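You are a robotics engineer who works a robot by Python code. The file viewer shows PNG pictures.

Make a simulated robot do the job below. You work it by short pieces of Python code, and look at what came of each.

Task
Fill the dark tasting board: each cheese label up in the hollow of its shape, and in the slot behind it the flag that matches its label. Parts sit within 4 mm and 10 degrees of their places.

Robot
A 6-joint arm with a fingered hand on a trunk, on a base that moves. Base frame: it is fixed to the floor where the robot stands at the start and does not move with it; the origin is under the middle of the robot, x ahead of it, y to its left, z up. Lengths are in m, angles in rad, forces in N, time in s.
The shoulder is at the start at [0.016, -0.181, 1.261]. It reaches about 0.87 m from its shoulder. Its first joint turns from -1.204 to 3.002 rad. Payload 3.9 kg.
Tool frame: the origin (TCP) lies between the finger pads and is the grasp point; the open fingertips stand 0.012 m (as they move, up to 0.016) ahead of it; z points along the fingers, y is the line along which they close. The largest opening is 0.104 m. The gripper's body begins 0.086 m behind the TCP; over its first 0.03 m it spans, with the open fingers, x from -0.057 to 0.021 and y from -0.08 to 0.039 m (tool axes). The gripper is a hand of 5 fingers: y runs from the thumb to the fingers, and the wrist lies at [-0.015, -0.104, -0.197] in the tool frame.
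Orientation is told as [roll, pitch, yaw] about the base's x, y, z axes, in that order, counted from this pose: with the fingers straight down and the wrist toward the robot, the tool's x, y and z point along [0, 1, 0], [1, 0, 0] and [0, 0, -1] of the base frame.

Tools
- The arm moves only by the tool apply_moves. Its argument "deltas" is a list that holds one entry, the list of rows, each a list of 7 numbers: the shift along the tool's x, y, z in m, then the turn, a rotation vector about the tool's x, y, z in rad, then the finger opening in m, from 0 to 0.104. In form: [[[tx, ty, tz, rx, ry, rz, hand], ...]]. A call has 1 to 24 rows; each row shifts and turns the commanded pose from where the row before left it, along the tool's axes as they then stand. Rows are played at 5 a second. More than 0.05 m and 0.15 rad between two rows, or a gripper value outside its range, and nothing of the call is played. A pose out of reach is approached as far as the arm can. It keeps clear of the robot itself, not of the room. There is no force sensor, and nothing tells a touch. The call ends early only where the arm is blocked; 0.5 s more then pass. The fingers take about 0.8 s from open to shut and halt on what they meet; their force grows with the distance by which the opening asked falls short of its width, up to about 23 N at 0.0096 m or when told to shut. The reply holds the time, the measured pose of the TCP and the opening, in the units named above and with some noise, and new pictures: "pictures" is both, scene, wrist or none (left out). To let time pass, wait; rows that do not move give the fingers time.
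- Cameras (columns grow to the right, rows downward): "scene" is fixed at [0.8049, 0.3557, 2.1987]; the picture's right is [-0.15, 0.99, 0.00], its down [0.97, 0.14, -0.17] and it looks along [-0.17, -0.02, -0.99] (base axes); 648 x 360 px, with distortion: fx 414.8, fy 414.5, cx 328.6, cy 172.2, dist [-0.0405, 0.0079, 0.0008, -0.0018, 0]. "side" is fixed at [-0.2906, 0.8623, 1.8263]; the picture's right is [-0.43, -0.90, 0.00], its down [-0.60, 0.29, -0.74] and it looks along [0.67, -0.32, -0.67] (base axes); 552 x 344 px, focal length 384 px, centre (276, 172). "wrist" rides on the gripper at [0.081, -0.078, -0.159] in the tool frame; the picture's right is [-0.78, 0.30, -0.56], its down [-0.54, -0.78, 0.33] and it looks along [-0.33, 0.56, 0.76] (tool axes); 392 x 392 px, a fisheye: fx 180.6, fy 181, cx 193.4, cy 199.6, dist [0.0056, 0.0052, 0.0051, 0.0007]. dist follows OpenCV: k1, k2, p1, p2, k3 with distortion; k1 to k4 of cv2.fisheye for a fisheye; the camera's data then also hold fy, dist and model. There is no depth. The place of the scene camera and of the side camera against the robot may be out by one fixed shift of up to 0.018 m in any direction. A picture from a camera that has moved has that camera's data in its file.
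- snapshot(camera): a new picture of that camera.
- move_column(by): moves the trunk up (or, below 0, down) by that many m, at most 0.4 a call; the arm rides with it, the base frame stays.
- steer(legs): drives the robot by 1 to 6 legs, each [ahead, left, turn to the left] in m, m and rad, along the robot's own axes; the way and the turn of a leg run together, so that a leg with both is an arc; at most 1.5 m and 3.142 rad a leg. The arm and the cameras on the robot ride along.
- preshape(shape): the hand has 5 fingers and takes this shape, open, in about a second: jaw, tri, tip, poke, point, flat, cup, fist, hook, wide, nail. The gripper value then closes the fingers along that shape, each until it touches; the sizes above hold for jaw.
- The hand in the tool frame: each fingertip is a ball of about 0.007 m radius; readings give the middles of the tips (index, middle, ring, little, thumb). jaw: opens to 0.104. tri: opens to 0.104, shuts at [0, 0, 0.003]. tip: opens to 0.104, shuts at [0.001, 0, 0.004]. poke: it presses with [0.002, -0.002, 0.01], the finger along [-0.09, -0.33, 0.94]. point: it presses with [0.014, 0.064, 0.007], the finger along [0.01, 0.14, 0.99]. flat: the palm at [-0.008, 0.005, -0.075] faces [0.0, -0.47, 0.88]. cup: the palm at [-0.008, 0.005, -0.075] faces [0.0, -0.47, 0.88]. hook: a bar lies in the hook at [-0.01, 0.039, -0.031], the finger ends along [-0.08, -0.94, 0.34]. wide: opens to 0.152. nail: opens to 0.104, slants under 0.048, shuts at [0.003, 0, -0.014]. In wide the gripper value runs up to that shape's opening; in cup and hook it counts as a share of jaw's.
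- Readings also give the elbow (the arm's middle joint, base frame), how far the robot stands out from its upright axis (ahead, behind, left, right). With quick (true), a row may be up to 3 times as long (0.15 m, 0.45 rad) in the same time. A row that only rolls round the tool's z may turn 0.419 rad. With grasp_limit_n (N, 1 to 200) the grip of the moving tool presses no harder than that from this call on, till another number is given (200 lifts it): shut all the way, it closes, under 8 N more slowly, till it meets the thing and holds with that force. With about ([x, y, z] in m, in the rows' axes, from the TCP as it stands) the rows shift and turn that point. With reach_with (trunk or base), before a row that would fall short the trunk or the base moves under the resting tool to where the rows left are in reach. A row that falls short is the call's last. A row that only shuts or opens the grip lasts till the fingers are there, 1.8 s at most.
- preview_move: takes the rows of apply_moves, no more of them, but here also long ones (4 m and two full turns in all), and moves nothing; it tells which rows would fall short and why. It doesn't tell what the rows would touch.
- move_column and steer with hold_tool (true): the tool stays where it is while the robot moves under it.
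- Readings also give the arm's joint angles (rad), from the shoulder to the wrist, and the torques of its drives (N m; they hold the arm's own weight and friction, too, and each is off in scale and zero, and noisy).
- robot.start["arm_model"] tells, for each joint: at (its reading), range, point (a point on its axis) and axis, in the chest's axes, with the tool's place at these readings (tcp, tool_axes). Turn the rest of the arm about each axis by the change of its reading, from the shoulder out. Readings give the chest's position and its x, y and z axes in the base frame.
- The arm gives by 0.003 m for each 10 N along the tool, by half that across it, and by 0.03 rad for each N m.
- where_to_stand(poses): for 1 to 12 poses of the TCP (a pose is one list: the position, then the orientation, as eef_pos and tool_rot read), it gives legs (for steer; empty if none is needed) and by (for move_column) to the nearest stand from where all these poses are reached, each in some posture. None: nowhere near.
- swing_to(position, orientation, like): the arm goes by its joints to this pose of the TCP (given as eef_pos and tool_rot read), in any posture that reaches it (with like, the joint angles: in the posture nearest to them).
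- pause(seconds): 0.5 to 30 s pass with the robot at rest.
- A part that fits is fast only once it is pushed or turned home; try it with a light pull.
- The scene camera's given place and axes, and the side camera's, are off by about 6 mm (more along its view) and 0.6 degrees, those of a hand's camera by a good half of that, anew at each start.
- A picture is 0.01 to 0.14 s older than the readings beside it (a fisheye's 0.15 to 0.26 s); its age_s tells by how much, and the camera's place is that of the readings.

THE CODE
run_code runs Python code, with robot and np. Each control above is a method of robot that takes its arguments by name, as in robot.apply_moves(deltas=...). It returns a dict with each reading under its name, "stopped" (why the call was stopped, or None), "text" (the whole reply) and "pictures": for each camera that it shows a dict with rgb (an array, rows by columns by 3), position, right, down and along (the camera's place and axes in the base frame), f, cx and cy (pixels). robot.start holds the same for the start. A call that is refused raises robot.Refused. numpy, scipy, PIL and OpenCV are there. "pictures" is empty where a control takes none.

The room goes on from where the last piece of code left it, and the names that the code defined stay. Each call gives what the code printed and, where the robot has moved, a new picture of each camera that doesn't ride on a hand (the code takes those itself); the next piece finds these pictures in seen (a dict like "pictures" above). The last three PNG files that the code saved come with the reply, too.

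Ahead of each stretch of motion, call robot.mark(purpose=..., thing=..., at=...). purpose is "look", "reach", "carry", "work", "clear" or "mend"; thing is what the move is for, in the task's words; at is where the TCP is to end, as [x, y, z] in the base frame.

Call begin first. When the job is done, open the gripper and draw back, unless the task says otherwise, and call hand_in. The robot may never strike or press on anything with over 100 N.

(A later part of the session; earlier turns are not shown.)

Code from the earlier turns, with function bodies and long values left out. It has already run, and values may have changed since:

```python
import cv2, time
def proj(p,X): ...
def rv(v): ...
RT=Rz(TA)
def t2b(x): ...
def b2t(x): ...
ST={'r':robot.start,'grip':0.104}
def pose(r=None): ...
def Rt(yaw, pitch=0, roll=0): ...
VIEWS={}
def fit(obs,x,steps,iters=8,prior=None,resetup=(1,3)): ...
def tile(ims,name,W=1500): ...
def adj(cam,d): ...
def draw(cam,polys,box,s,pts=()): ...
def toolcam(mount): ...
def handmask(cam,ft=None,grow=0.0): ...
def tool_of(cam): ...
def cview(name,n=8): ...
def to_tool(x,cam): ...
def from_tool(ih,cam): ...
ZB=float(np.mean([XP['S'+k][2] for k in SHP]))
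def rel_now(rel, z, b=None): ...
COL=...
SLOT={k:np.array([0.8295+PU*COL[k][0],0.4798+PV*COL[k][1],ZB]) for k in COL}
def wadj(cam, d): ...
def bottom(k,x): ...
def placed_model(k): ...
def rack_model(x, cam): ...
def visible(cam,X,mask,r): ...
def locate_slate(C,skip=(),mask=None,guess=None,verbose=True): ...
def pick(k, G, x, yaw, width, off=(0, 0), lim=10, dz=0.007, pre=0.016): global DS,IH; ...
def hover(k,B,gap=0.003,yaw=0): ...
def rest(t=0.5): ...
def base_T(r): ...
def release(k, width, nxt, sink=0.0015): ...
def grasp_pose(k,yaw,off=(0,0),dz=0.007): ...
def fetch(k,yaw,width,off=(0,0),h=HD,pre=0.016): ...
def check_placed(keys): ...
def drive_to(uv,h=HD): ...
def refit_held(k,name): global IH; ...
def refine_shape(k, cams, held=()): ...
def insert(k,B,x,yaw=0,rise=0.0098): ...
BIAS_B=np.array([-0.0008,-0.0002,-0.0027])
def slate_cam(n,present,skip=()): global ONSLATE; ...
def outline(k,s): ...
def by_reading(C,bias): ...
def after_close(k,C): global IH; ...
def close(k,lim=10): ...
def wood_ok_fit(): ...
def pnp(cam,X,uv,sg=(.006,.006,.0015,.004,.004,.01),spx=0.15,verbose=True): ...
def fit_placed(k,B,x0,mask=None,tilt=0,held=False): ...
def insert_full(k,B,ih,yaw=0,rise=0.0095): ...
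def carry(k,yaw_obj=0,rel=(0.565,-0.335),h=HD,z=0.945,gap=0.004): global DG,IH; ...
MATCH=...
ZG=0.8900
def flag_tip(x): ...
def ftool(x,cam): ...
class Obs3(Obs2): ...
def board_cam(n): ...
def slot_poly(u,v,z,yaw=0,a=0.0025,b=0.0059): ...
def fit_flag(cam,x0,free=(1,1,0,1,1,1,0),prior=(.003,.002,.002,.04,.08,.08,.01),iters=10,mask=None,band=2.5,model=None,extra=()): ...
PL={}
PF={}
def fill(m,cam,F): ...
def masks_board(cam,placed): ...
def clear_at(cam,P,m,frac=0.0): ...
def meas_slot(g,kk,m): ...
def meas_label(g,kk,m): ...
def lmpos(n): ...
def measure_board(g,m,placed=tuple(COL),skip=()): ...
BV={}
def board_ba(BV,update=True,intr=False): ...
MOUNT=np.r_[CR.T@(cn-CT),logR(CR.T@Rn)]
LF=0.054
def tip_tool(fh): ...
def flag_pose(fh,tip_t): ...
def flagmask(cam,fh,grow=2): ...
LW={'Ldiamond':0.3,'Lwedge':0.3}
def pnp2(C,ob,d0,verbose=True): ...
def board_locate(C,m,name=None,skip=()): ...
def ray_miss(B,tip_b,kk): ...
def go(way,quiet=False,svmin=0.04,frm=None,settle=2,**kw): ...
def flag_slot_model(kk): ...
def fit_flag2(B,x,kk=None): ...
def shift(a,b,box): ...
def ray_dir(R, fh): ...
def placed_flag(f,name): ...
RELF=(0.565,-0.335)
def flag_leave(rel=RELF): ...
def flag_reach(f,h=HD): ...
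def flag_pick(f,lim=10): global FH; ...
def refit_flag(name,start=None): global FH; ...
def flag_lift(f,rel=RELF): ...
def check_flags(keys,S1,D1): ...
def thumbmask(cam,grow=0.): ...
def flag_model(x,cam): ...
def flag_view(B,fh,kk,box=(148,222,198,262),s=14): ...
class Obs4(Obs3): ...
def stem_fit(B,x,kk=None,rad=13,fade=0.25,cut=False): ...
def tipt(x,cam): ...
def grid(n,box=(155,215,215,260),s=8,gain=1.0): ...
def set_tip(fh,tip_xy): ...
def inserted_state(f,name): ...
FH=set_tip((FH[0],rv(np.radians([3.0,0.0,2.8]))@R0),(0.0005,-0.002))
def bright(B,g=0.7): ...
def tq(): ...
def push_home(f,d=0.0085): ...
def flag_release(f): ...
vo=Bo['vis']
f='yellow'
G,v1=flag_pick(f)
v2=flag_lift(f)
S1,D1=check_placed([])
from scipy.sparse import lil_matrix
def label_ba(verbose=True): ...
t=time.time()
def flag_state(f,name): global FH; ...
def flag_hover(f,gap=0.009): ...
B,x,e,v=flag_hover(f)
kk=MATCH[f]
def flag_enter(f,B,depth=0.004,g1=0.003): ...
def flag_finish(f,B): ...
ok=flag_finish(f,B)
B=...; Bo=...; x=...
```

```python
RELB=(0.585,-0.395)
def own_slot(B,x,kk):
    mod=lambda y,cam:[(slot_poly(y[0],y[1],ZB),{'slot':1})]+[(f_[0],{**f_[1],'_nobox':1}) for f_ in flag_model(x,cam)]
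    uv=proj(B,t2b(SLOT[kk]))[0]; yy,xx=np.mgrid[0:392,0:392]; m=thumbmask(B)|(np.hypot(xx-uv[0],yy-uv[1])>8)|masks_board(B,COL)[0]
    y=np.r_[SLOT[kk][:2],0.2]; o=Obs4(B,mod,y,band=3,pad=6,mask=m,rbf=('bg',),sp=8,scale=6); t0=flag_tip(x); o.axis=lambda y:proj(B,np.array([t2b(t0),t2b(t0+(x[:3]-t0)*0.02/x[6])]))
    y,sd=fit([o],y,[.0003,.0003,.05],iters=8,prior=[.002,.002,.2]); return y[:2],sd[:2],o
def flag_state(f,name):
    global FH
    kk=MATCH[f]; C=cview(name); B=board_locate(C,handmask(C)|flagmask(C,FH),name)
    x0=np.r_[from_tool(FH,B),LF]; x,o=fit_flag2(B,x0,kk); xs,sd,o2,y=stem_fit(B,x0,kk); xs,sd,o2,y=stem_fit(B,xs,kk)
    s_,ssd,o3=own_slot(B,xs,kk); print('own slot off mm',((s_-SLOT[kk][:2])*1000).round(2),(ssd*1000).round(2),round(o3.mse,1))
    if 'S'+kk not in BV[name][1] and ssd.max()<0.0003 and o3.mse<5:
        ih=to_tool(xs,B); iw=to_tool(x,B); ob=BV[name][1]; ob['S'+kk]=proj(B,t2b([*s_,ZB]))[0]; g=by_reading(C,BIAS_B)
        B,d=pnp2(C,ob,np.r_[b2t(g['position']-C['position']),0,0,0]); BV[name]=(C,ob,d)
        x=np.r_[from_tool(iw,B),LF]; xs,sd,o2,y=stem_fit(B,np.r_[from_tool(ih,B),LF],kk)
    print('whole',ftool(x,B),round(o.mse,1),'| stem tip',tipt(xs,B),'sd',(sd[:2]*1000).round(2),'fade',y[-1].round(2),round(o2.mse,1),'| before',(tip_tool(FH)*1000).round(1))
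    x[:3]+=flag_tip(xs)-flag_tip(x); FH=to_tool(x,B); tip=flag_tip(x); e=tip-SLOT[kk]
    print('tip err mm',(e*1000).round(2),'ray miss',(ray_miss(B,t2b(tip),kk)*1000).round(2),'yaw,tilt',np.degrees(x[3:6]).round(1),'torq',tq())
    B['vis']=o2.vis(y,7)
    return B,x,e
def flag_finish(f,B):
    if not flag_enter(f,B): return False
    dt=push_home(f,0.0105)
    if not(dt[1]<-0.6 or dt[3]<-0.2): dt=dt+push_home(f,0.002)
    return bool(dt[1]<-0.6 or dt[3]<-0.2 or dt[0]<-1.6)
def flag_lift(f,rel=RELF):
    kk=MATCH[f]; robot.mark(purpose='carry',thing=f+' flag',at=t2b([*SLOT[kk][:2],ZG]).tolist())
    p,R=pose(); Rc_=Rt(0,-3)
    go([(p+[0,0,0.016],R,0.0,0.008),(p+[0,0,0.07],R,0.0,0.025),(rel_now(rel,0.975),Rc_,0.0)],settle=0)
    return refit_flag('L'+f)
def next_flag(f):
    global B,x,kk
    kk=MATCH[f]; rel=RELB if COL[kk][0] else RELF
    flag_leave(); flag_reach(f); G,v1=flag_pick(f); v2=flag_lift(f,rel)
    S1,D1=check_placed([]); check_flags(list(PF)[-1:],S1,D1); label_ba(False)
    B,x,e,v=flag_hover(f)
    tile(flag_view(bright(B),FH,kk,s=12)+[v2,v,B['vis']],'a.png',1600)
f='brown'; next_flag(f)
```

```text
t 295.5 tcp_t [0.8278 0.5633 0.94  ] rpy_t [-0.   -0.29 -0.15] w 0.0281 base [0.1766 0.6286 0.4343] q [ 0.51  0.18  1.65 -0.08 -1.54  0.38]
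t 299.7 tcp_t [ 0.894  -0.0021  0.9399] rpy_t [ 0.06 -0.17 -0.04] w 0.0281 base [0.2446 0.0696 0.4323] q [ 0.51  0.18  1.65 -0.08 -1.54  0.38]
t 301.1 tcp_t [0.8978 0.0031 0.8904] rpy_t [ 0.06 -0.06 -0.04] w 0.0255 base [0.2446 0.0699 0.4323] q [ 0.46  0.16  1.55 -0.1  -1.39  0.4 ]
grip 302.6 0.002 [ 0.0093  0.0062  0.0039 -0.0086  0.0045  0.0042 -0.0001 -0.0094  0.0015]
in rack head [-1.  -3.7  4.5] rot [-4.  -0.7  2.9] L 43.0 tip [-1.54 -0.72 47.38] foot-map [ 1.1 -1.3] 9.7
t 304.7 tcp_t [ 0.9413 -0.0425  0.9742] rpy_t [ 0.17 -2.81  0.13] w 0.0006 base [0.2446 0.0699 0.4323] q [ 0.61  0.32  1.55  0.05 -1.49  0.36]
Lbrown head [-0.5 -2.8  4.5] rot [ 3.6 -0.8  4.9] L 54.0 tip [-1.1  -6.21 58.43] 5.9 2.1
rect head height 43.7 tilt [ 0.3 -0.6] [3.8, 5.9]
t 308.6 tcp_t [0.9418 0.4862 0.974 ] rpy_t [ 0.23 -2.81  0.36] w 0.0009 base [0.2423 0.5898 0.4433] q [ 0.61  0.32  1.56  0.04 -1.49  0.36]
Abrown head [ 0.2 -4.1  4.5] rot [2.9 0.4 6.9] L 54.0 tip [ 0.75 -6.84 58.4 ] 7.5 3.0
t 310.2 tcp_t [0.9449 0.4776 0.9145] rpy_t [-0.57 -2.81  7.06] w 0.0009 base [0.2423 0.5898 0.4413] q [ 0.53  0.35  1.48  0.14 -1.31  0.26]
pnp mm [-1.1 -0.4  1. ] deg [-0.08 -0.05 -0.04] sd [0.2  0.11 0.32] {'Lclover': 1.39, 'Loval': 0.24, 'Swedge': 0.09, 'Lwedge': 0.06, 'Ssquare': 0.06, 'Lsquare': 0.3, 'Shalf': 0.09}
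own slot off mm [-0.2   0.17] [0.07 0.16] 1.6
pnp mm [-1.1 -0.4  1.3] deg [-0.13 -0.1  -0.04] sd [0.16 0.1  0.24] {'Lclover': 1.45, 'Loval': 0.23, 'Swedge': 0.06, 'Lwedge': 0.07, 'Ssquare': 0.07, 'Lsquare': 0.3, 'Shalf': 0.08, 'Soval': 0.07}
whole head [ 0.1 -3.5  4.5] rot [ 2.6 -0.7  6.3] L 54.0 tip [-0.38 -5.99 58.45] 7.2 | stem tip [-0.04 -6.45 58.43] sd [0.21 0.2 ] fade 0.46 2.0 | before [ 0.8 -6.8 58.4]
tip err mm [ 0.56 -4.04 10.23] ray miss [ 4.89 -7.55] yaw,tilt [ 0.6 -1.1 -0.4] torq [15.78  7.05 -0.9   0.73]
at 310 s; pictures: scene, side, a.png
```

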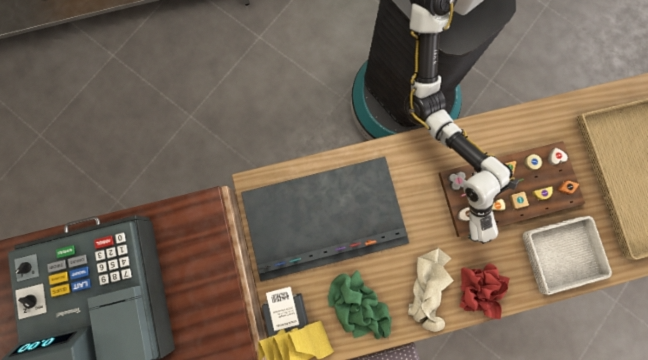

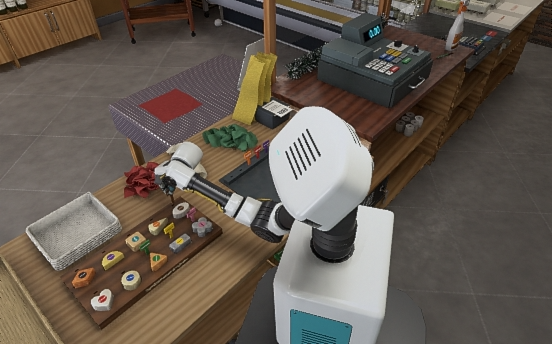

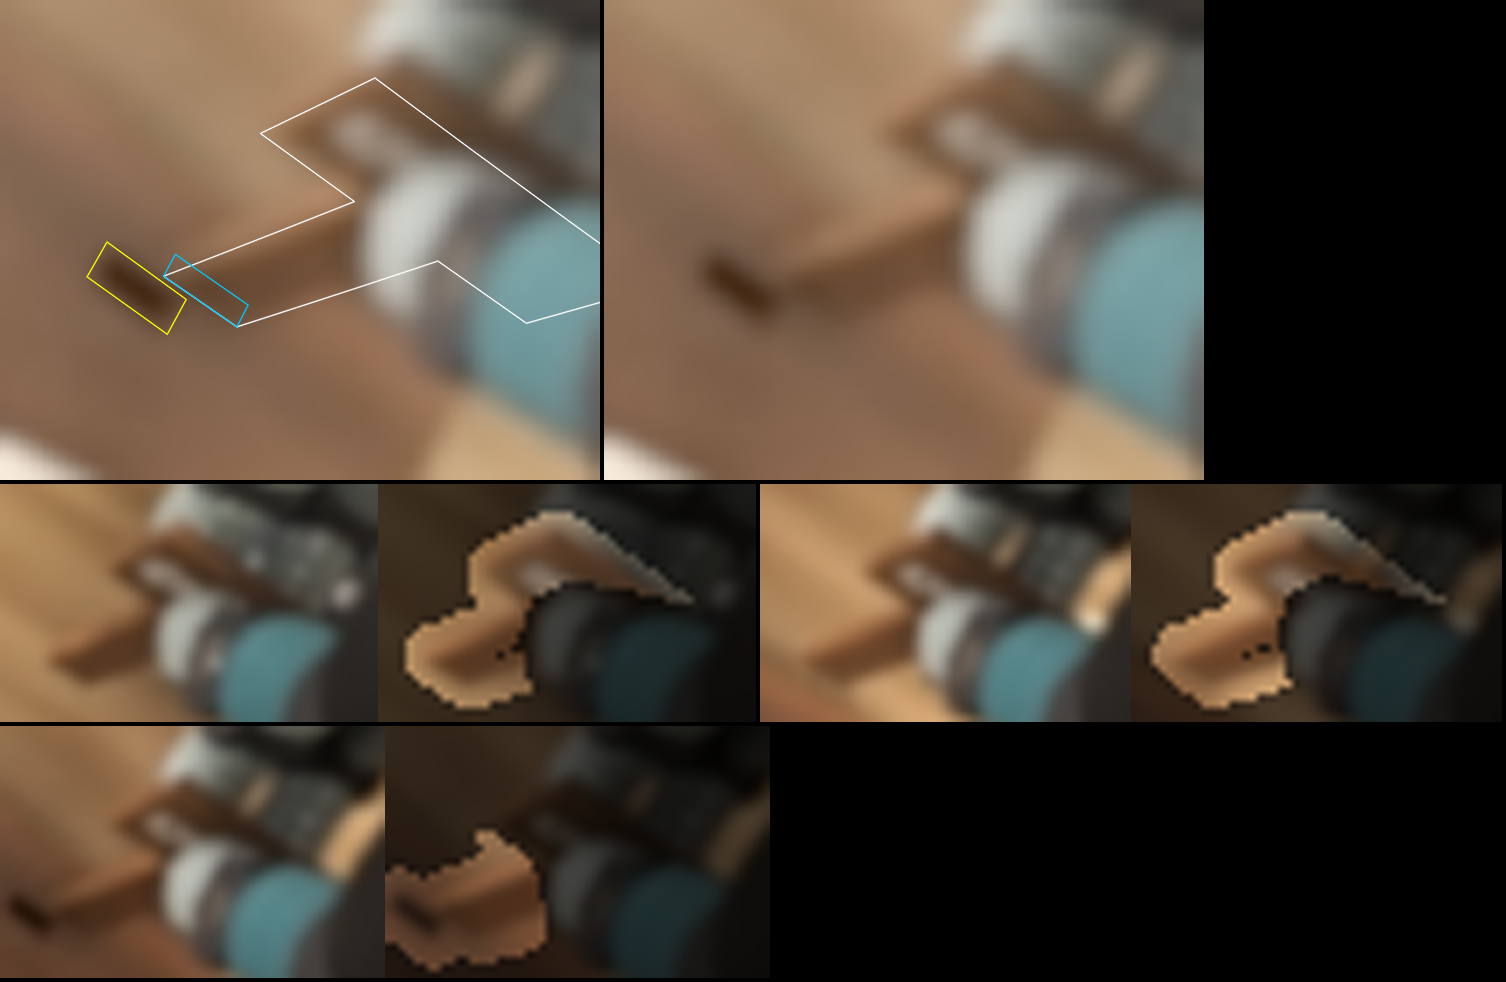

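```python
def finish_and_show(f):
    global B,x
    ok=flag_finish(f,B); print('ok',ok)
    if ok:
        Bo=flag_release(f); tile([Bo['vis'],draw(bright(Bo),[],(130,190,240,280),4)],'a.png')
    else:
        rest(0.5); B,x=inserted_state(f,'I1'+f); tile(flag_view(bright(B),FH,MATCH[f],box=(150,218,200,258),s=12),'a.png',1500)
    return ok
ok=finish_and_show(f)
```

```text
entered: torque change [-6.72 -3.97  0.75 -1.11] short by mm 7.0
ok False
pnp mm [-1.6  0.8  0.9] deg [-0.05 -0.06 -0.05] sd [0.18 0.12 0.33] {'Lclover': 0.44, 'Loval': 0.29, 'Swedge': 0.12, 'Lwedge': 0.19, 'Ssquare': 0.02, 'Lsquare': 0.21, 'Shalf': 0.05}
expected tip [ 2.66 -0.07  2.66] head was [ 0.5 -3.9  4.5]
head [-0.5 -2.7  4.6] rot [ 5.4 -0.   6.2] L 54.0 tip [-0.24 -7.77 58.34] at board level [ 1.28 -0.45  0.03] yaw,tilt [ 0.7 -0.5  1.8] torq [9.2, 3.82, 0.62, 2.99, -0.15, -0.41, -0.14] 8.4
at 313 s; pictures: scene, side, a.png
```

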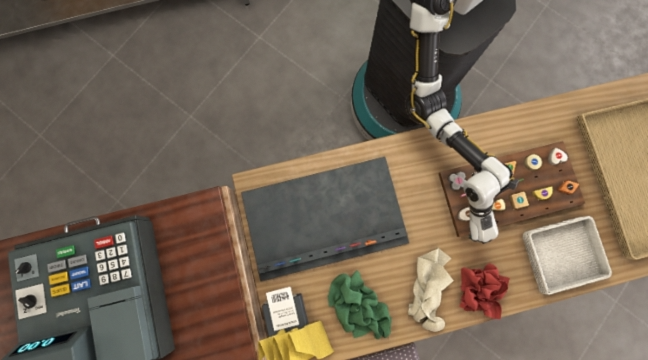

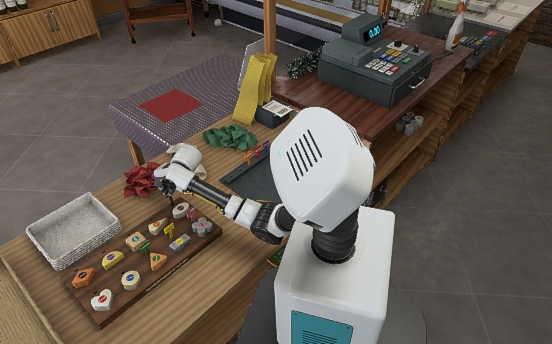

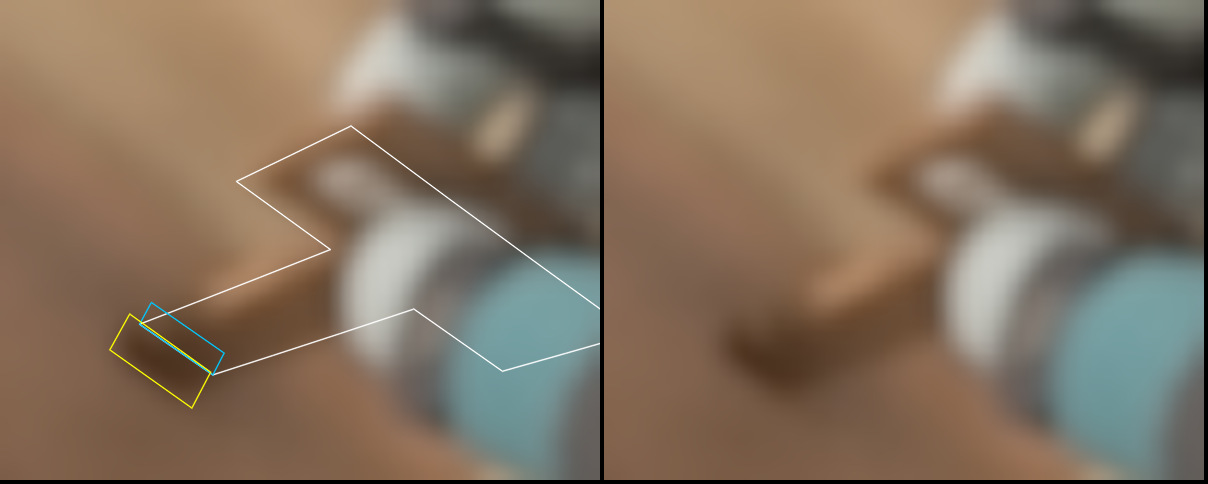

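```python
def slide_ray(fh,dz):
    c=toolcam(MOUNT)['position']; t=tip_tool(fh); h=fh[0]
    t2=t+(t-c)/(t-c)[2]*dz; h2=h+(h-c)/(h-c)[2]*dz
    a=(h-t)/np.linalg.norm(h-t); b=(h2-t2)/np.linalg.norm(h2-t2); Rn=rv(np.cross(a,b))@fh[1]
    return (t2+Rn@np.array([0,0,LF]),Rn)
robot.mark(purpose='mend',thing='brown flag',at=(pose()[0]+[0,0,0.005]).tolist())
p,R=pose(); go([(p+[0,0,0.0125],R,0.0,0.005)],settle=4)
FH=slide_ray(FH,0.0032)
B,x,e=flag_state(f,'H2'+f); print(np.array(ST['r']['fingertips'])[[0,1,4]].ravel())
tile(flag_view(bright(B),FH,kk,s=12)+[B['vis']],'a.png',1600)
```

```text
t 314.7 tcp_t [0.9446 0.4814 0.9142] rpy_t [-0.63 -2.86  7.01] w 0.0017 base [0.2423 0.5898 0.4433] q [ 0.53  0.34  1.47  0.13 -1.31  0.26]
pnp mm [-0.8 -0.5 -0.8] deg [-0.14 -0.03 -0.04] sd [0.15 0.11 0.35] {'Lclover': 0.93, 'Loval': 0.24, 'Swedge': 0.01, 'Lwedge': 0.21, 'Ssquare': 0.1, 'Lsquare': 0.24, 'Shalf': 0.07}
own slot off mm [0.1  0.08] [0.11 0.18] 2.0
pnp mm [-0.9 -0.5 -0.7] deg [-0.15 -0.01 -0.06] sd [0.14 0.11 0.22] {'Lclover': 0.94, 'Loval': 0.23, 'Swedge': 0.03, 'Lwedge': 0.19, 'Ssquare': 0.1, 'Lsquare': 0.22, 'Shalf': 0.09, 'Soval': 0.05}
whole head [-1.5 -1.7  7.8] rot [ 5.1 -0.3  5.5] L 54.0 tip [-1.53 -6.53 61.54] 6.3 | stem tip [-1.72 -6.13 61.6 ] sd [0.25 0.26] fade 0.64 2.5 | before [-1.2 -5.4 61.6]
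tip err mm [ 1.27 -1.83  4.78] ray miss [ 3.28 -3.48] yaw,tilt [ 1.4 -0.9  2.1] torq [15.45  7.02 -0.92  0.76]
[ 0.0079  0.0054  0.0029 -0.008   0.0051  0.0044 -0.0002 -0.009   0.002 ]
at 315 s; pictures: scene, side, a.png
```

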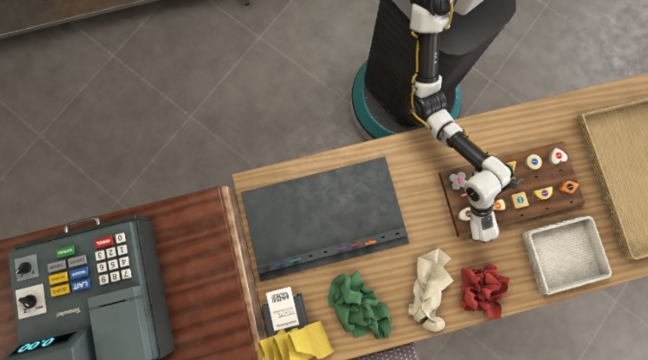

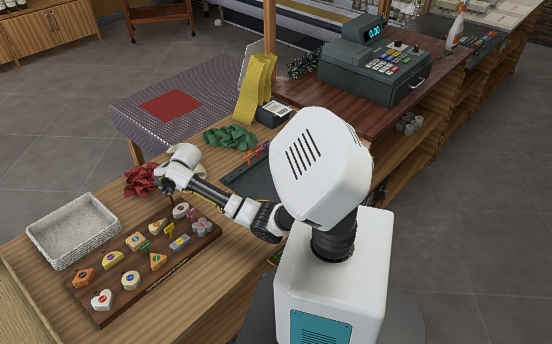

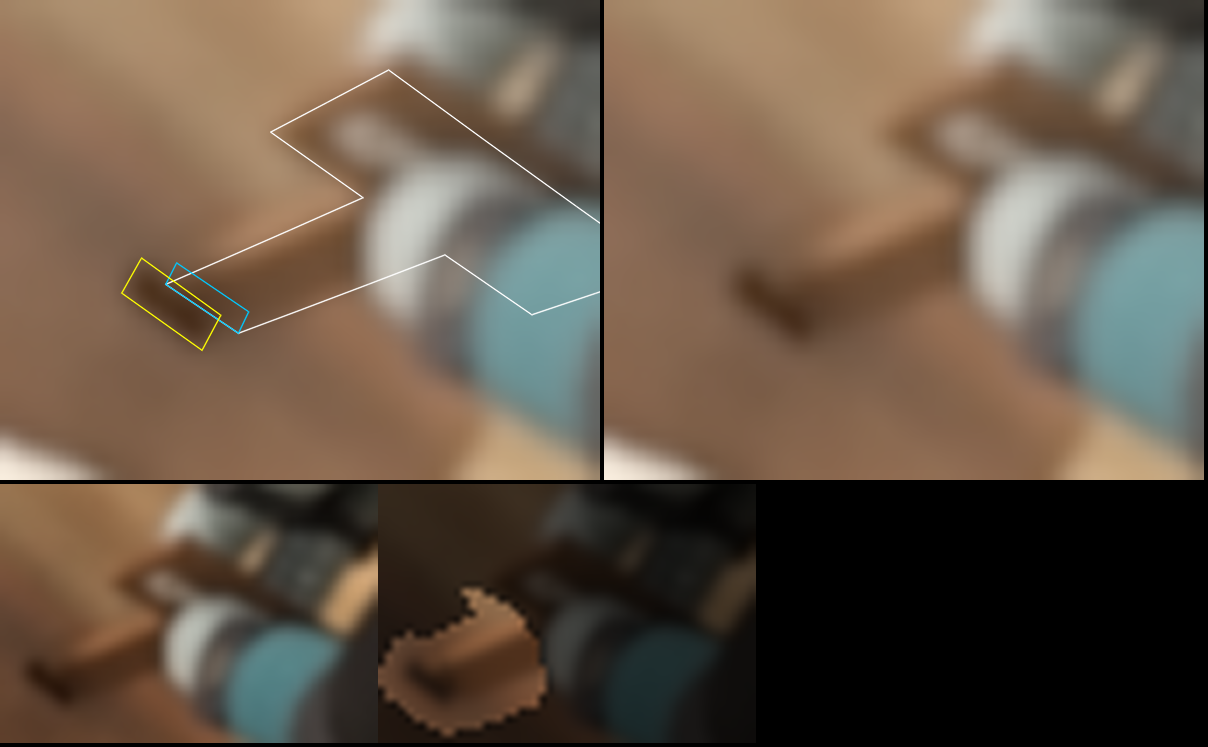

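```python
def flag_enter(f,B,depth=0.003,g1=0.0035):
    kk=MATCH[f]; p0,R_0=tool_of(B); rd=ray_dir(R_0,FH); tt=R_0@tip_tool(FH); S=t2b(SLOT[kk]); gap=(p0+tt)[2]-ZB; g1=min(gap,g1); t0=tq(); z0=pose()[0][2]
    way=[(S+rd*g1-tt,R_0,0.0,0.004),(S+rd*(g1-0.0007)-tt,R_0,0.0,0.0008),(S-rd*0.001-tt,R_0,0.0,0.002),(S-rd*0.001-tt-[0,0,depth-0.001],R_0,0.0,0.002)]
    go(way,frm=(p0,R_0),settle=1,quiet=True); dt=tq()-t0; short=(pose()[0][2]-z0)+gap+depth
    print('entered: torque change',dt,'short by mm',round(short*1000,1)); return (dt[1]>-0.8 and dt[3]>-0.22 and short<0.0025)
def flag_finish(f,B):
    if not flag_enter(f,B): return False
    dt=push_home(f,0.011)
    if not(dt[1]<-0.6 or dt[3]<-0.2): dt=dt+push_home(f,0.002)
    return bool(dt[1]<-0.6 or dt[3]<-0.2 or dt[0]<-1.6)
ok=finish_and_show(f)
```

```text
entered: torque change [-0.6  -0.23  0.1   0.07] short by mm -0.0
went -12.1 torque change [-0.56  0.15 -0.05 -0.17]
went 2.0 torque change [-0.32 -1.23  0.21 -0.12]
ok True
pnp mm [-1.1  0.7 -0.1] deg [-0.    0.01  0.01] sd [0.12 0.08 0.24] {'Lclover': 0.47, 'Loval': 0.06, 'Swedge': 0.03, 'Lwedge': 0.33, 'Ssquare': 0.04, 'Lsquare': 0.29, 'Shalf': 0.05}
placed brown foot [0.5 0.4] head height 43.1 tilt,yaw [-2.  -3.1 -3.3] 5.1
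at 320 s; pictures: scene, side, a.png
```

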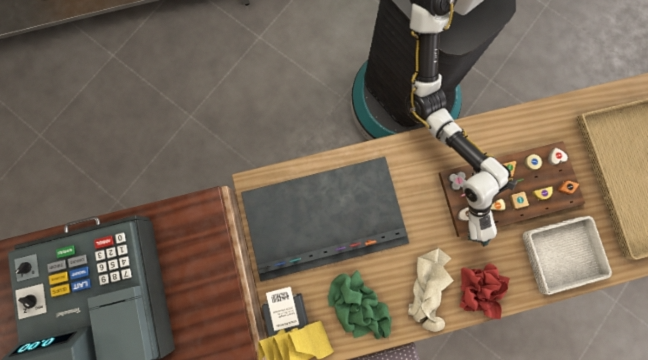

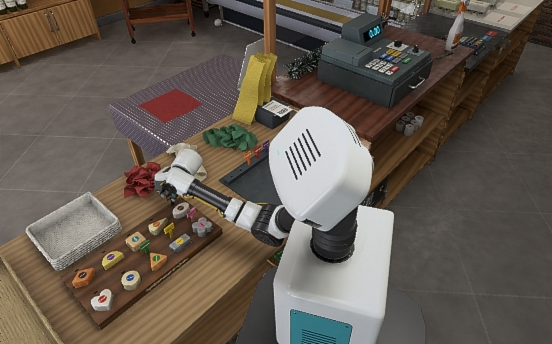

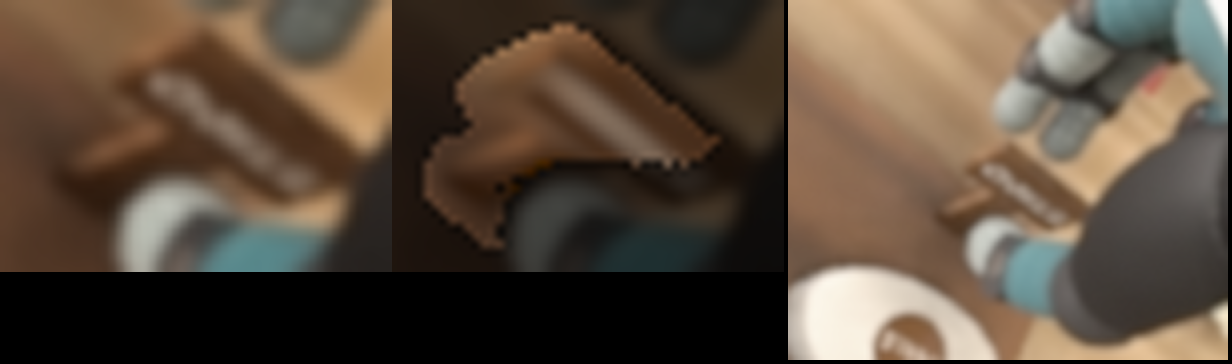

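```python
import inspect
def finger_dz():
    ft=np.array(ST['r']['fingertips']); yf=((ft[0,1]+ft[1,1])/2+ft[4,1])/2
    dz=(yf-FH[0][1])/0.47
    print('fingers y',round(yf*1000,2),'vision y',round(FH[0][1]*1000,2),'dz mm',round(dz*1000,1),'tips',(ft[[0,1,4]]*1000).round(1).tolist()); return dz
f='orange'; next_flag(f); dz=finger_dz()
```

```text
t 321.4 tcp_t [0.8941 0.5306 0.9388] rpy_t [ 0.29 -0.29  0.3 ] w 0.0277 base [0.2423 0.5898 0.4413] q [ 0.52  0.18  1.64 -0.08 -1.53  0.38]
t 325.1 tcp_t [0.899  0.1399 0.9389] rpy_t [-0.   -0.11  0.07] w 0.0277 base [0.2486 0.2041 0.4333] q [ 0.52  0.17  1.63 -0.08 -1.53  0.38]
t 326.4 tcp_t [0.8968 0.1461 0.8884] rpy_t [-0.   -0.11  0.07] w 0.0218 base [0.2486 0.2041 0.4333] q [ 0.46  0.15  1.56 -0.11 -1.4   0.4 ]
grip 328.2 0.0005 [ 0.0087  0.005   0.0041 -0.0086  0.0062  0.004  -0.0004 -0.0093  0.0025]
in rack head [-0.  -1.6  2.6] rot [1.2 1.2 2.3] L 43.0 tip [ 0.88 -2.53 45.58] foot-map [-1.8  0.4] 9.2
t 330.3 tcp_t [0.9455 0.0911 0.9756] rpy_t [-0.23 -2.69  0.19] w 0.0001 base [0.2486 0.2041 0.4333] q [ 0.62  0.33  1.54  0.06 -1.49  0.35]
Lorange head [-1.4 -0.4  2.7] rot [4.3 2.2 0.5] L 54.0 tip [ 0.73 -4.48 56.46] 8.8 5.1
oval head height 45.0 tilt [-0.8  1.4] [1.7, 4.1]
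t 333.3 tcp_t [0.9404 0.5674 0.9746] rpy_t [ 0.4  -2.69  0.42] w 0.0001 base [0.2374 0.6772 0.4403] q [ 0.61  0.34  1.55  0.07 -1.49  0.36]
Aorange head [-0.5 -1.9  2.6] rot [2.6 1.1 0.6] L 54.0 tip [ 0.55 -4.3  56.53] 9.1 3.7
t 334.9 tcp_t [0.9434 0.5672 0.9133] rpy_t [-1.15 -2.64  0.48] w 0.0001 base [0.2373 0.6772 0.4403] q [ 0.55  0.3   1.44  0.01 -1.32  0.36]
pnp mm [-0.9  1.8 -0.1] deg [ 0.04 -0.08 -0.04] sd [0.13 0.1  0.22] {'Lclover': 0.13, 'Lrect': 0.33, 'Loval': 0.23, 'Lwedge': 0.11, 'Ssquare': 0.08, 'Lsquare': 0.37, 'Shalf': 0.08, 'Lhalf': 0.14, 'Sdiamond': 0.04}
own slot off mm [ 0.19 -0.07] [0.14 0.28] 3.0
pnp mm [-0.9  1.8 -0.2] deg [ 0.07 -0.03 -0.06] sd [0.11 0.1  0.17] {'Lclover': 0.11, 'Lrect': 0.36, 'Loval': 0.18, 'Lwedge': 0.15, 'Ssquare': 0.09, 'Lsquare': 0.39, 'Shalf': 0.08, 'Lhalf': 0.13, 'Sdiamond': 0.04, 'Swedge': 0.07}
whole head [-0.  -2.2  2.6] rot [2.4 0.7 0.8] L 54.0 tip [ 0.6  -4.41 56.52] 9.2 | stem tip [ 0.8  -4.16 56.53] sd [0.13 0.16] fade 0.15 4.0 | before [ 0.6 -4.3 56.5]
tip err mm [1.28 0.77 9.58] ray miss [ 5.08 -3.04] yaw,tilt [-0.3 -0.4 -0.5] torq [15.9   7.15 -0.97  0.72]
fingers y -1.85 vision y -1.91 dz mm 0.1 tips [[8.7, 5.0, 4.1], [-8.6, 6.2, 4.0], [-0.4, -9.3, 2.5]]
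at 335 s; pictures: scene, side, a.png
```

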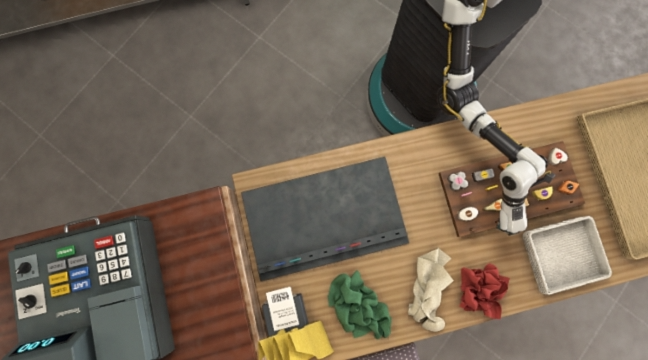

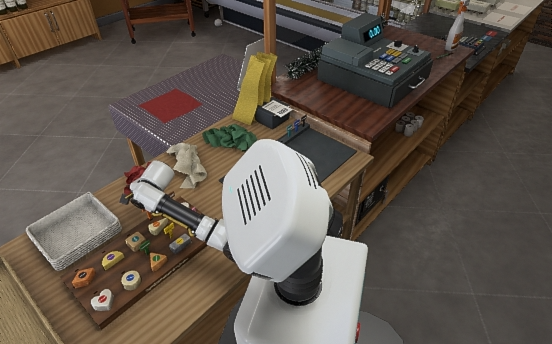

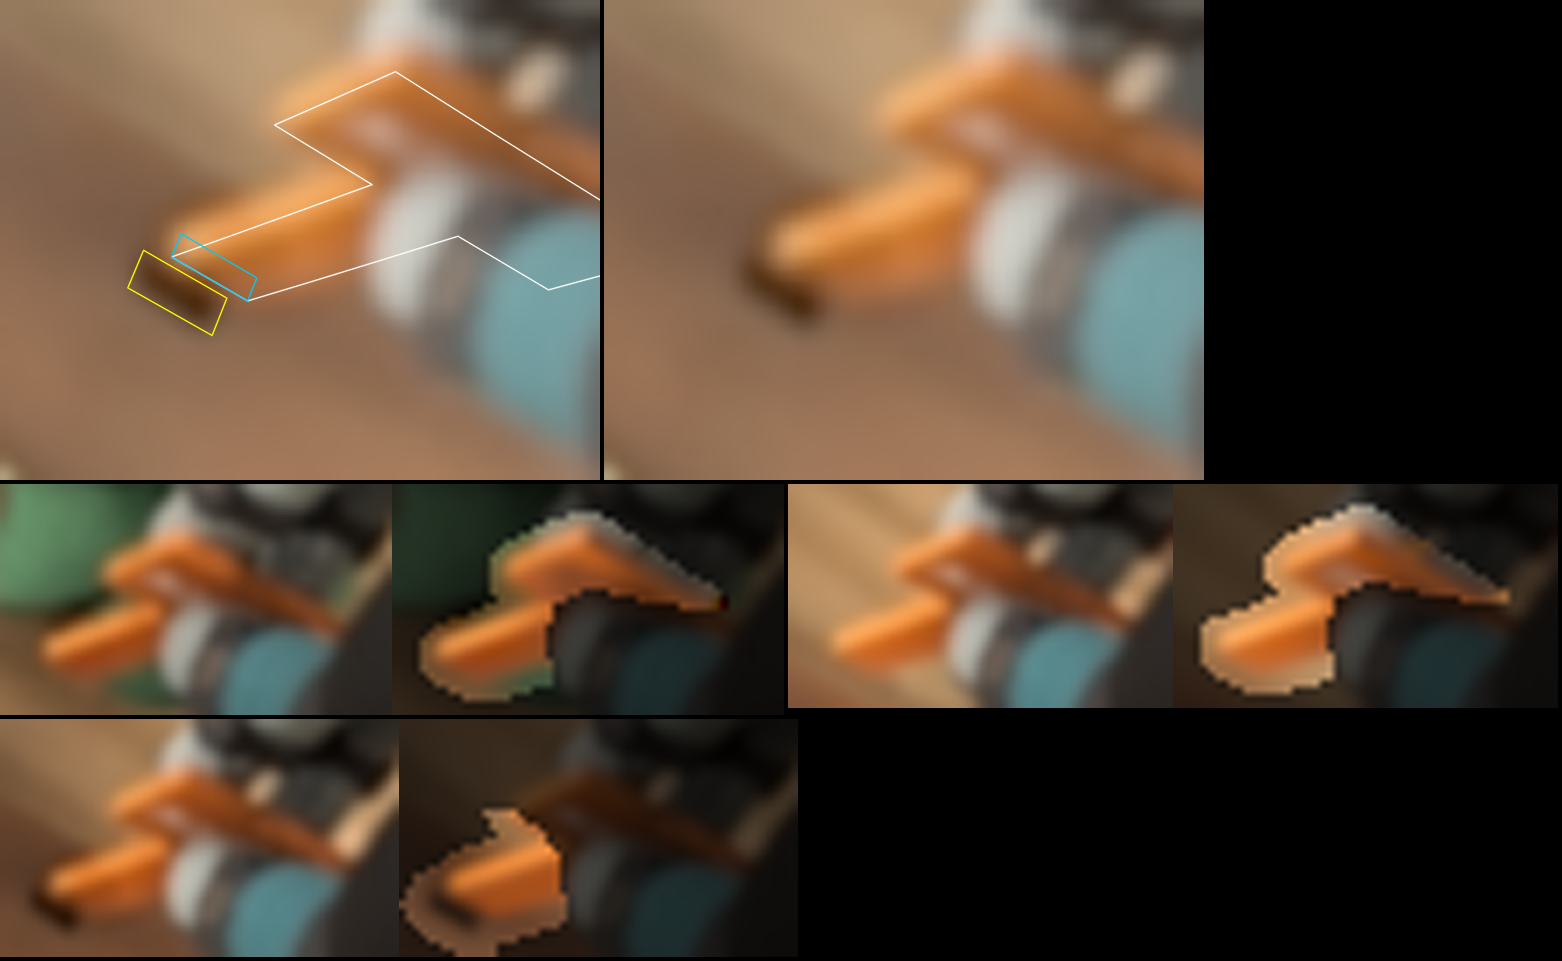

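```python
ok=finish_and_show(f)
```

```text
entered: torque change [-0.84 -0.34 -0.17  0.06] short by mm -0.6
went -7.9 torque change [-0.28 -0.84  0.24 -0.22]
ok True
pnp mm [-0.7 -0.7 -1.5] deg [ 0.02 -0.02  0.04] sd [0.13 0.12 0.22] {'Lrect': 0.6, 'Loval': 0.08, 'Lwedge': 0.31, 'Ssquare': 0.1, 'Lsquare': 0.6, 'Shalf': 0.15, 'Lhalf': 0.15}
placed orange foot [-0.  -0.3] head height 44.4 tilt,yaw [-0.7 -0.  -0.1] 4.0
at 340 s; pictures: scene, side, a.png
```

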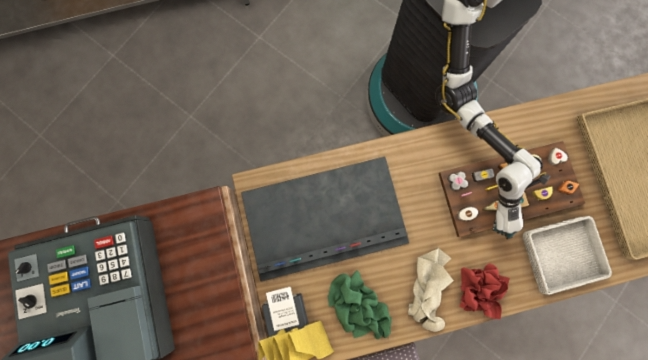

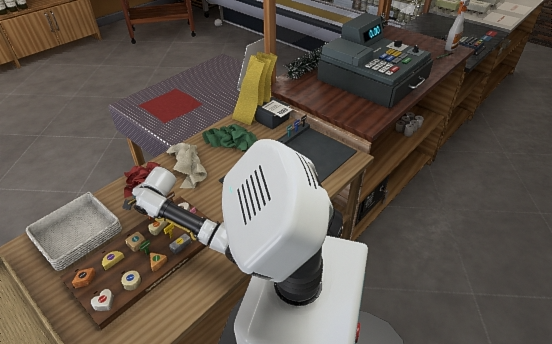

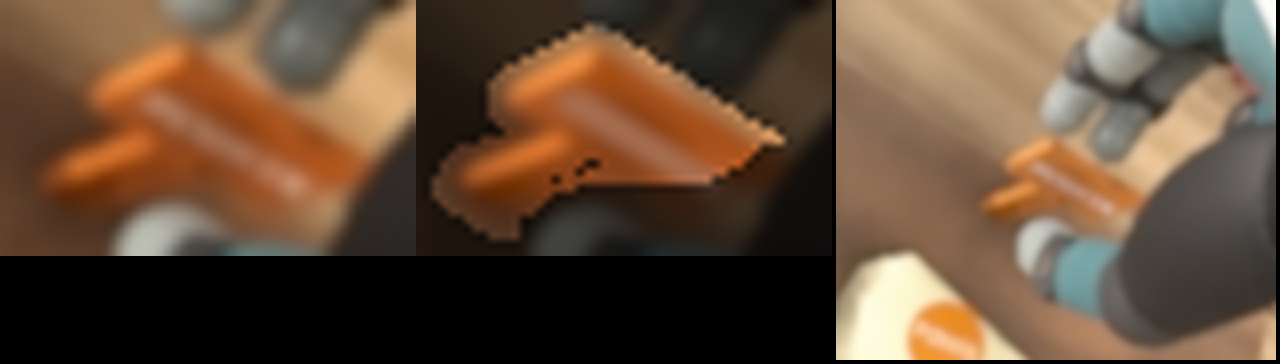

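```python
f='teal'; next_flag(f); dz=finger_dz()
```

```text
t 341.2 tcp_t [0.8909 0.6126 0.9391] rpy_t [-0.17  0.    0.42] w 0.0277 base [0.2373 0.6772 0.4403] q [ 0.51  0.19  1.65 -0.07 -1.54  0.38]
t 346.9 tcp_t [ 0.8943 -0.0976  0.9394] rpy_t [-0.11  0.11 -0.04] w 0.0277 base [ 0.2412 -0.0253  0.4373] q [ 0.51  0.19  1.65 -0.07 -1.54  0.38]
t 348.2 tcp_t [ 0.8959 -0.0939  0.8888] rpy_t [-0.23  0.11 -0.04] w 0.0229 base [ 0.2412 -0.0253  0.4373] q [ 0.46  0.17  1.55 -0.09 -1.4   0.39]
grip 349.6 0.0015 [ 0.009   0.0052  0.0038 -0.0093  0.0065  0.004  -0.0004 -0.009   0.0033]
in rack head [-1.7  0.2  2.9] rot [ 2.1  4.1 -7.3] L 43.0 tip [ 1.27 -1.54 45.77] foot-map [-1.6  0. ] 7.1
t 351.5 tcp_t [ 0.9382 -0.136   0.9744] rpy_t [ 0.17 -3.09  0.02] w 0.0005 base [ 0.2412 -0.0253  0.4373] q [ 0.6   0.32  1.57  0.04 -1.49  0.36]
Lteal head [-2.2  0.8  2.9] rot [ 3.6  0.5 -5.1] L 54.0 tip [-1.89 -2.55 56.84] 13.1 4.1
wedge head height 43.7 tilt [-0.1  0.7] [2.2, 6.8]
t 355.9 tcp_t [0.9447 0.6615 0.9754] rpy_t [ 0.23 -3.27 -0.1 ] w 0.0002 base [0.2487 0.7671 0.4363] q [ 0.6   0.32  1.57  0.04 -1.49  0.36]
Ateal head [-1.7 -0.8  2.9] rot [ 4.9  0.3 -5.4] L 54.0 tip [-1.62 -5.43 56.65] 6.6 4.1
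t 357.6 tcp_t [0.9414 0.6553 0.9131] rpy_t [-0.17 -5.16 -5.37] w 0.0002 base [0.2487 0.767  0.4363] q [ 0.5   0.28  1.5  -0.08 -1.32  0.47]
pnp mm [-0.5 -0.3 -1. ] deg [0.01 0.06 0.03] sd [0.12 0.1  0.18] {'Lclover': 0.38, 'Lrect': 0.15, 'Ltri': 1.06, 'Sround': 0.13, 'Lwedge': 0.1, 'Lsquare': 0.16, 'Shalf': 0.06, 'Lhalf': 0.33, 'Sdiamond': 0.05, 'Ldiamond': 0.19}
own slot off mm [-0.16  0.01] [0.08 0.18] 2.2
pnp mm [-0.5 -0.2 -0.9] deg [-0.01  0.03  0.04] sd [0.11 0.1  0.14] {'Lclover': 0.37, 'Lrect': 0.18, 'Ltri': 1.04, 'Sround': 0.14, 'Lwedge': 0.09, 'Lsquare': 0.13, 'Shalf': 0.06, 'Lhalf': 0.34, 'Sdiamond': 0.06, 'Ldiamond': 0.2, 'Ssquare': 0.07}
whole head [-0.8 -1.6  2.8] rot [ 4.8 -0.  -5.1] L 54.0 tip [-1.01 -6.12 56.59] 6.9 | stem tip [-2.34 -4.99 56.69] sd [0.16 0.19] fade 0.49 3.8 | before [-1.6 -5.4 56.7]
tip err mm [ 0.99 -3.04  8.42] ray miss [ 4.31 -6.75] yaw,tilt [-0.2 -0.4 -0.3] torq [15.59  6.98 -1.02  0.72]
fingers y -1.72 vision y -0.44 dz mm -2.7 tips [[8.6, 3.5, 3.6], [-7.9, 7.0, 4.4], [-0.2, -8.7, 2.1]]
at 358 s; pictures: scene, side, a.png
```

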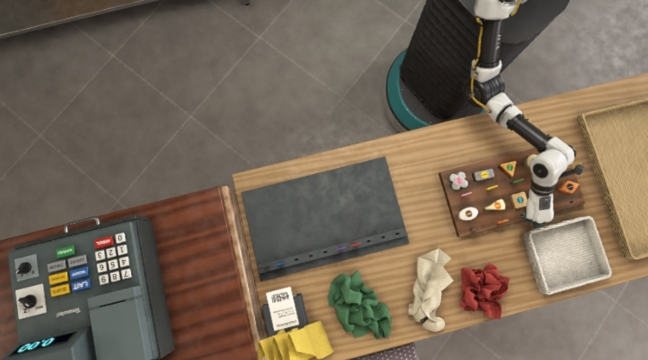

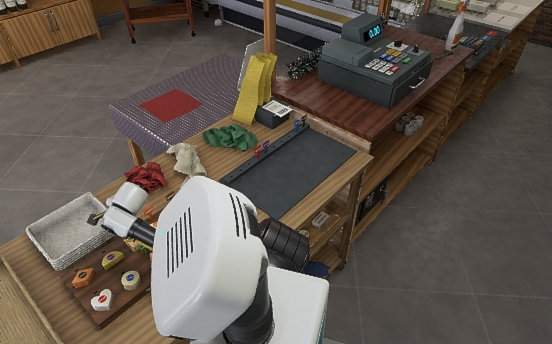

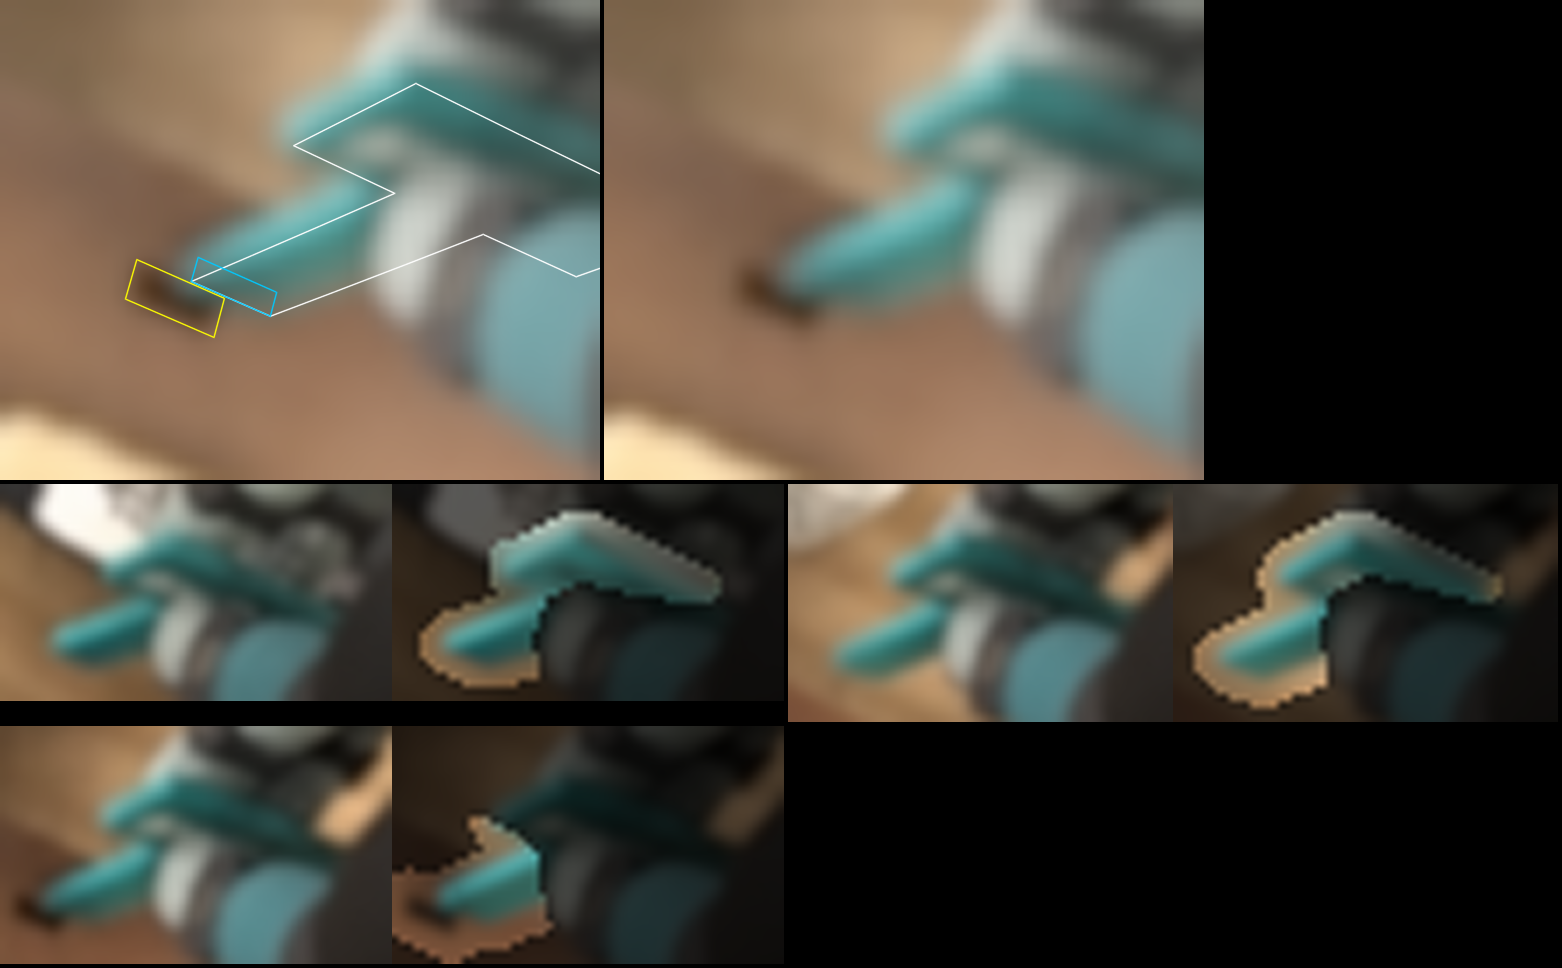

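```python
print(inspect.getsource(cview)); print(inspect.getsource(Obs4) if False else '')
FH_stem=FH
x0=np.r_[from_tool(FH,B),LF]; xw,o=fit_flag2(B,x0,kk); print(ftool(xw,B),o.mse)
FHw=to_tool(xw,B)
for fd in (0.0,0.15,0.3):
    xs,sd,o2,y=stem_fit(B,xw,kk,fade=fd); print(fd,tipt(xs,B),y[-1].round(2),round(o2.mse,2),np.degrees(y[2:4]).round(1))
Bb=bright(B)
tile([flag_view(Bb,FHw,kk,s=14)[0],flag_view(Bb,FH_stem,kk,s=14)[0],flag_view(Bb,FHw,kk,s=14)[1],o.vis(xw,8)],'a.png',1500)
```

```text
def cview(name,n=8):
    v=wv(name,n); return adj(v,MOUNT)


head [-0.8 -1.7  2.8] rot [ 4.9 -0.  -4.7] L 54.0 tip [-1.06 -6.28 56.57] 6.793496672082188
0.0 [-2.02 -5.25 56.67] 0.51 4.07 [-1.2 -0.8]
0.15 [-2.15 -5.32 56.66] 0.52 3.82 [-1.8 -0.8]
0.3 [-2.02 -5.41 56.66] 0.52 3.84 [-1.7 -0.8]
at 358 s; pictures: a.png
```

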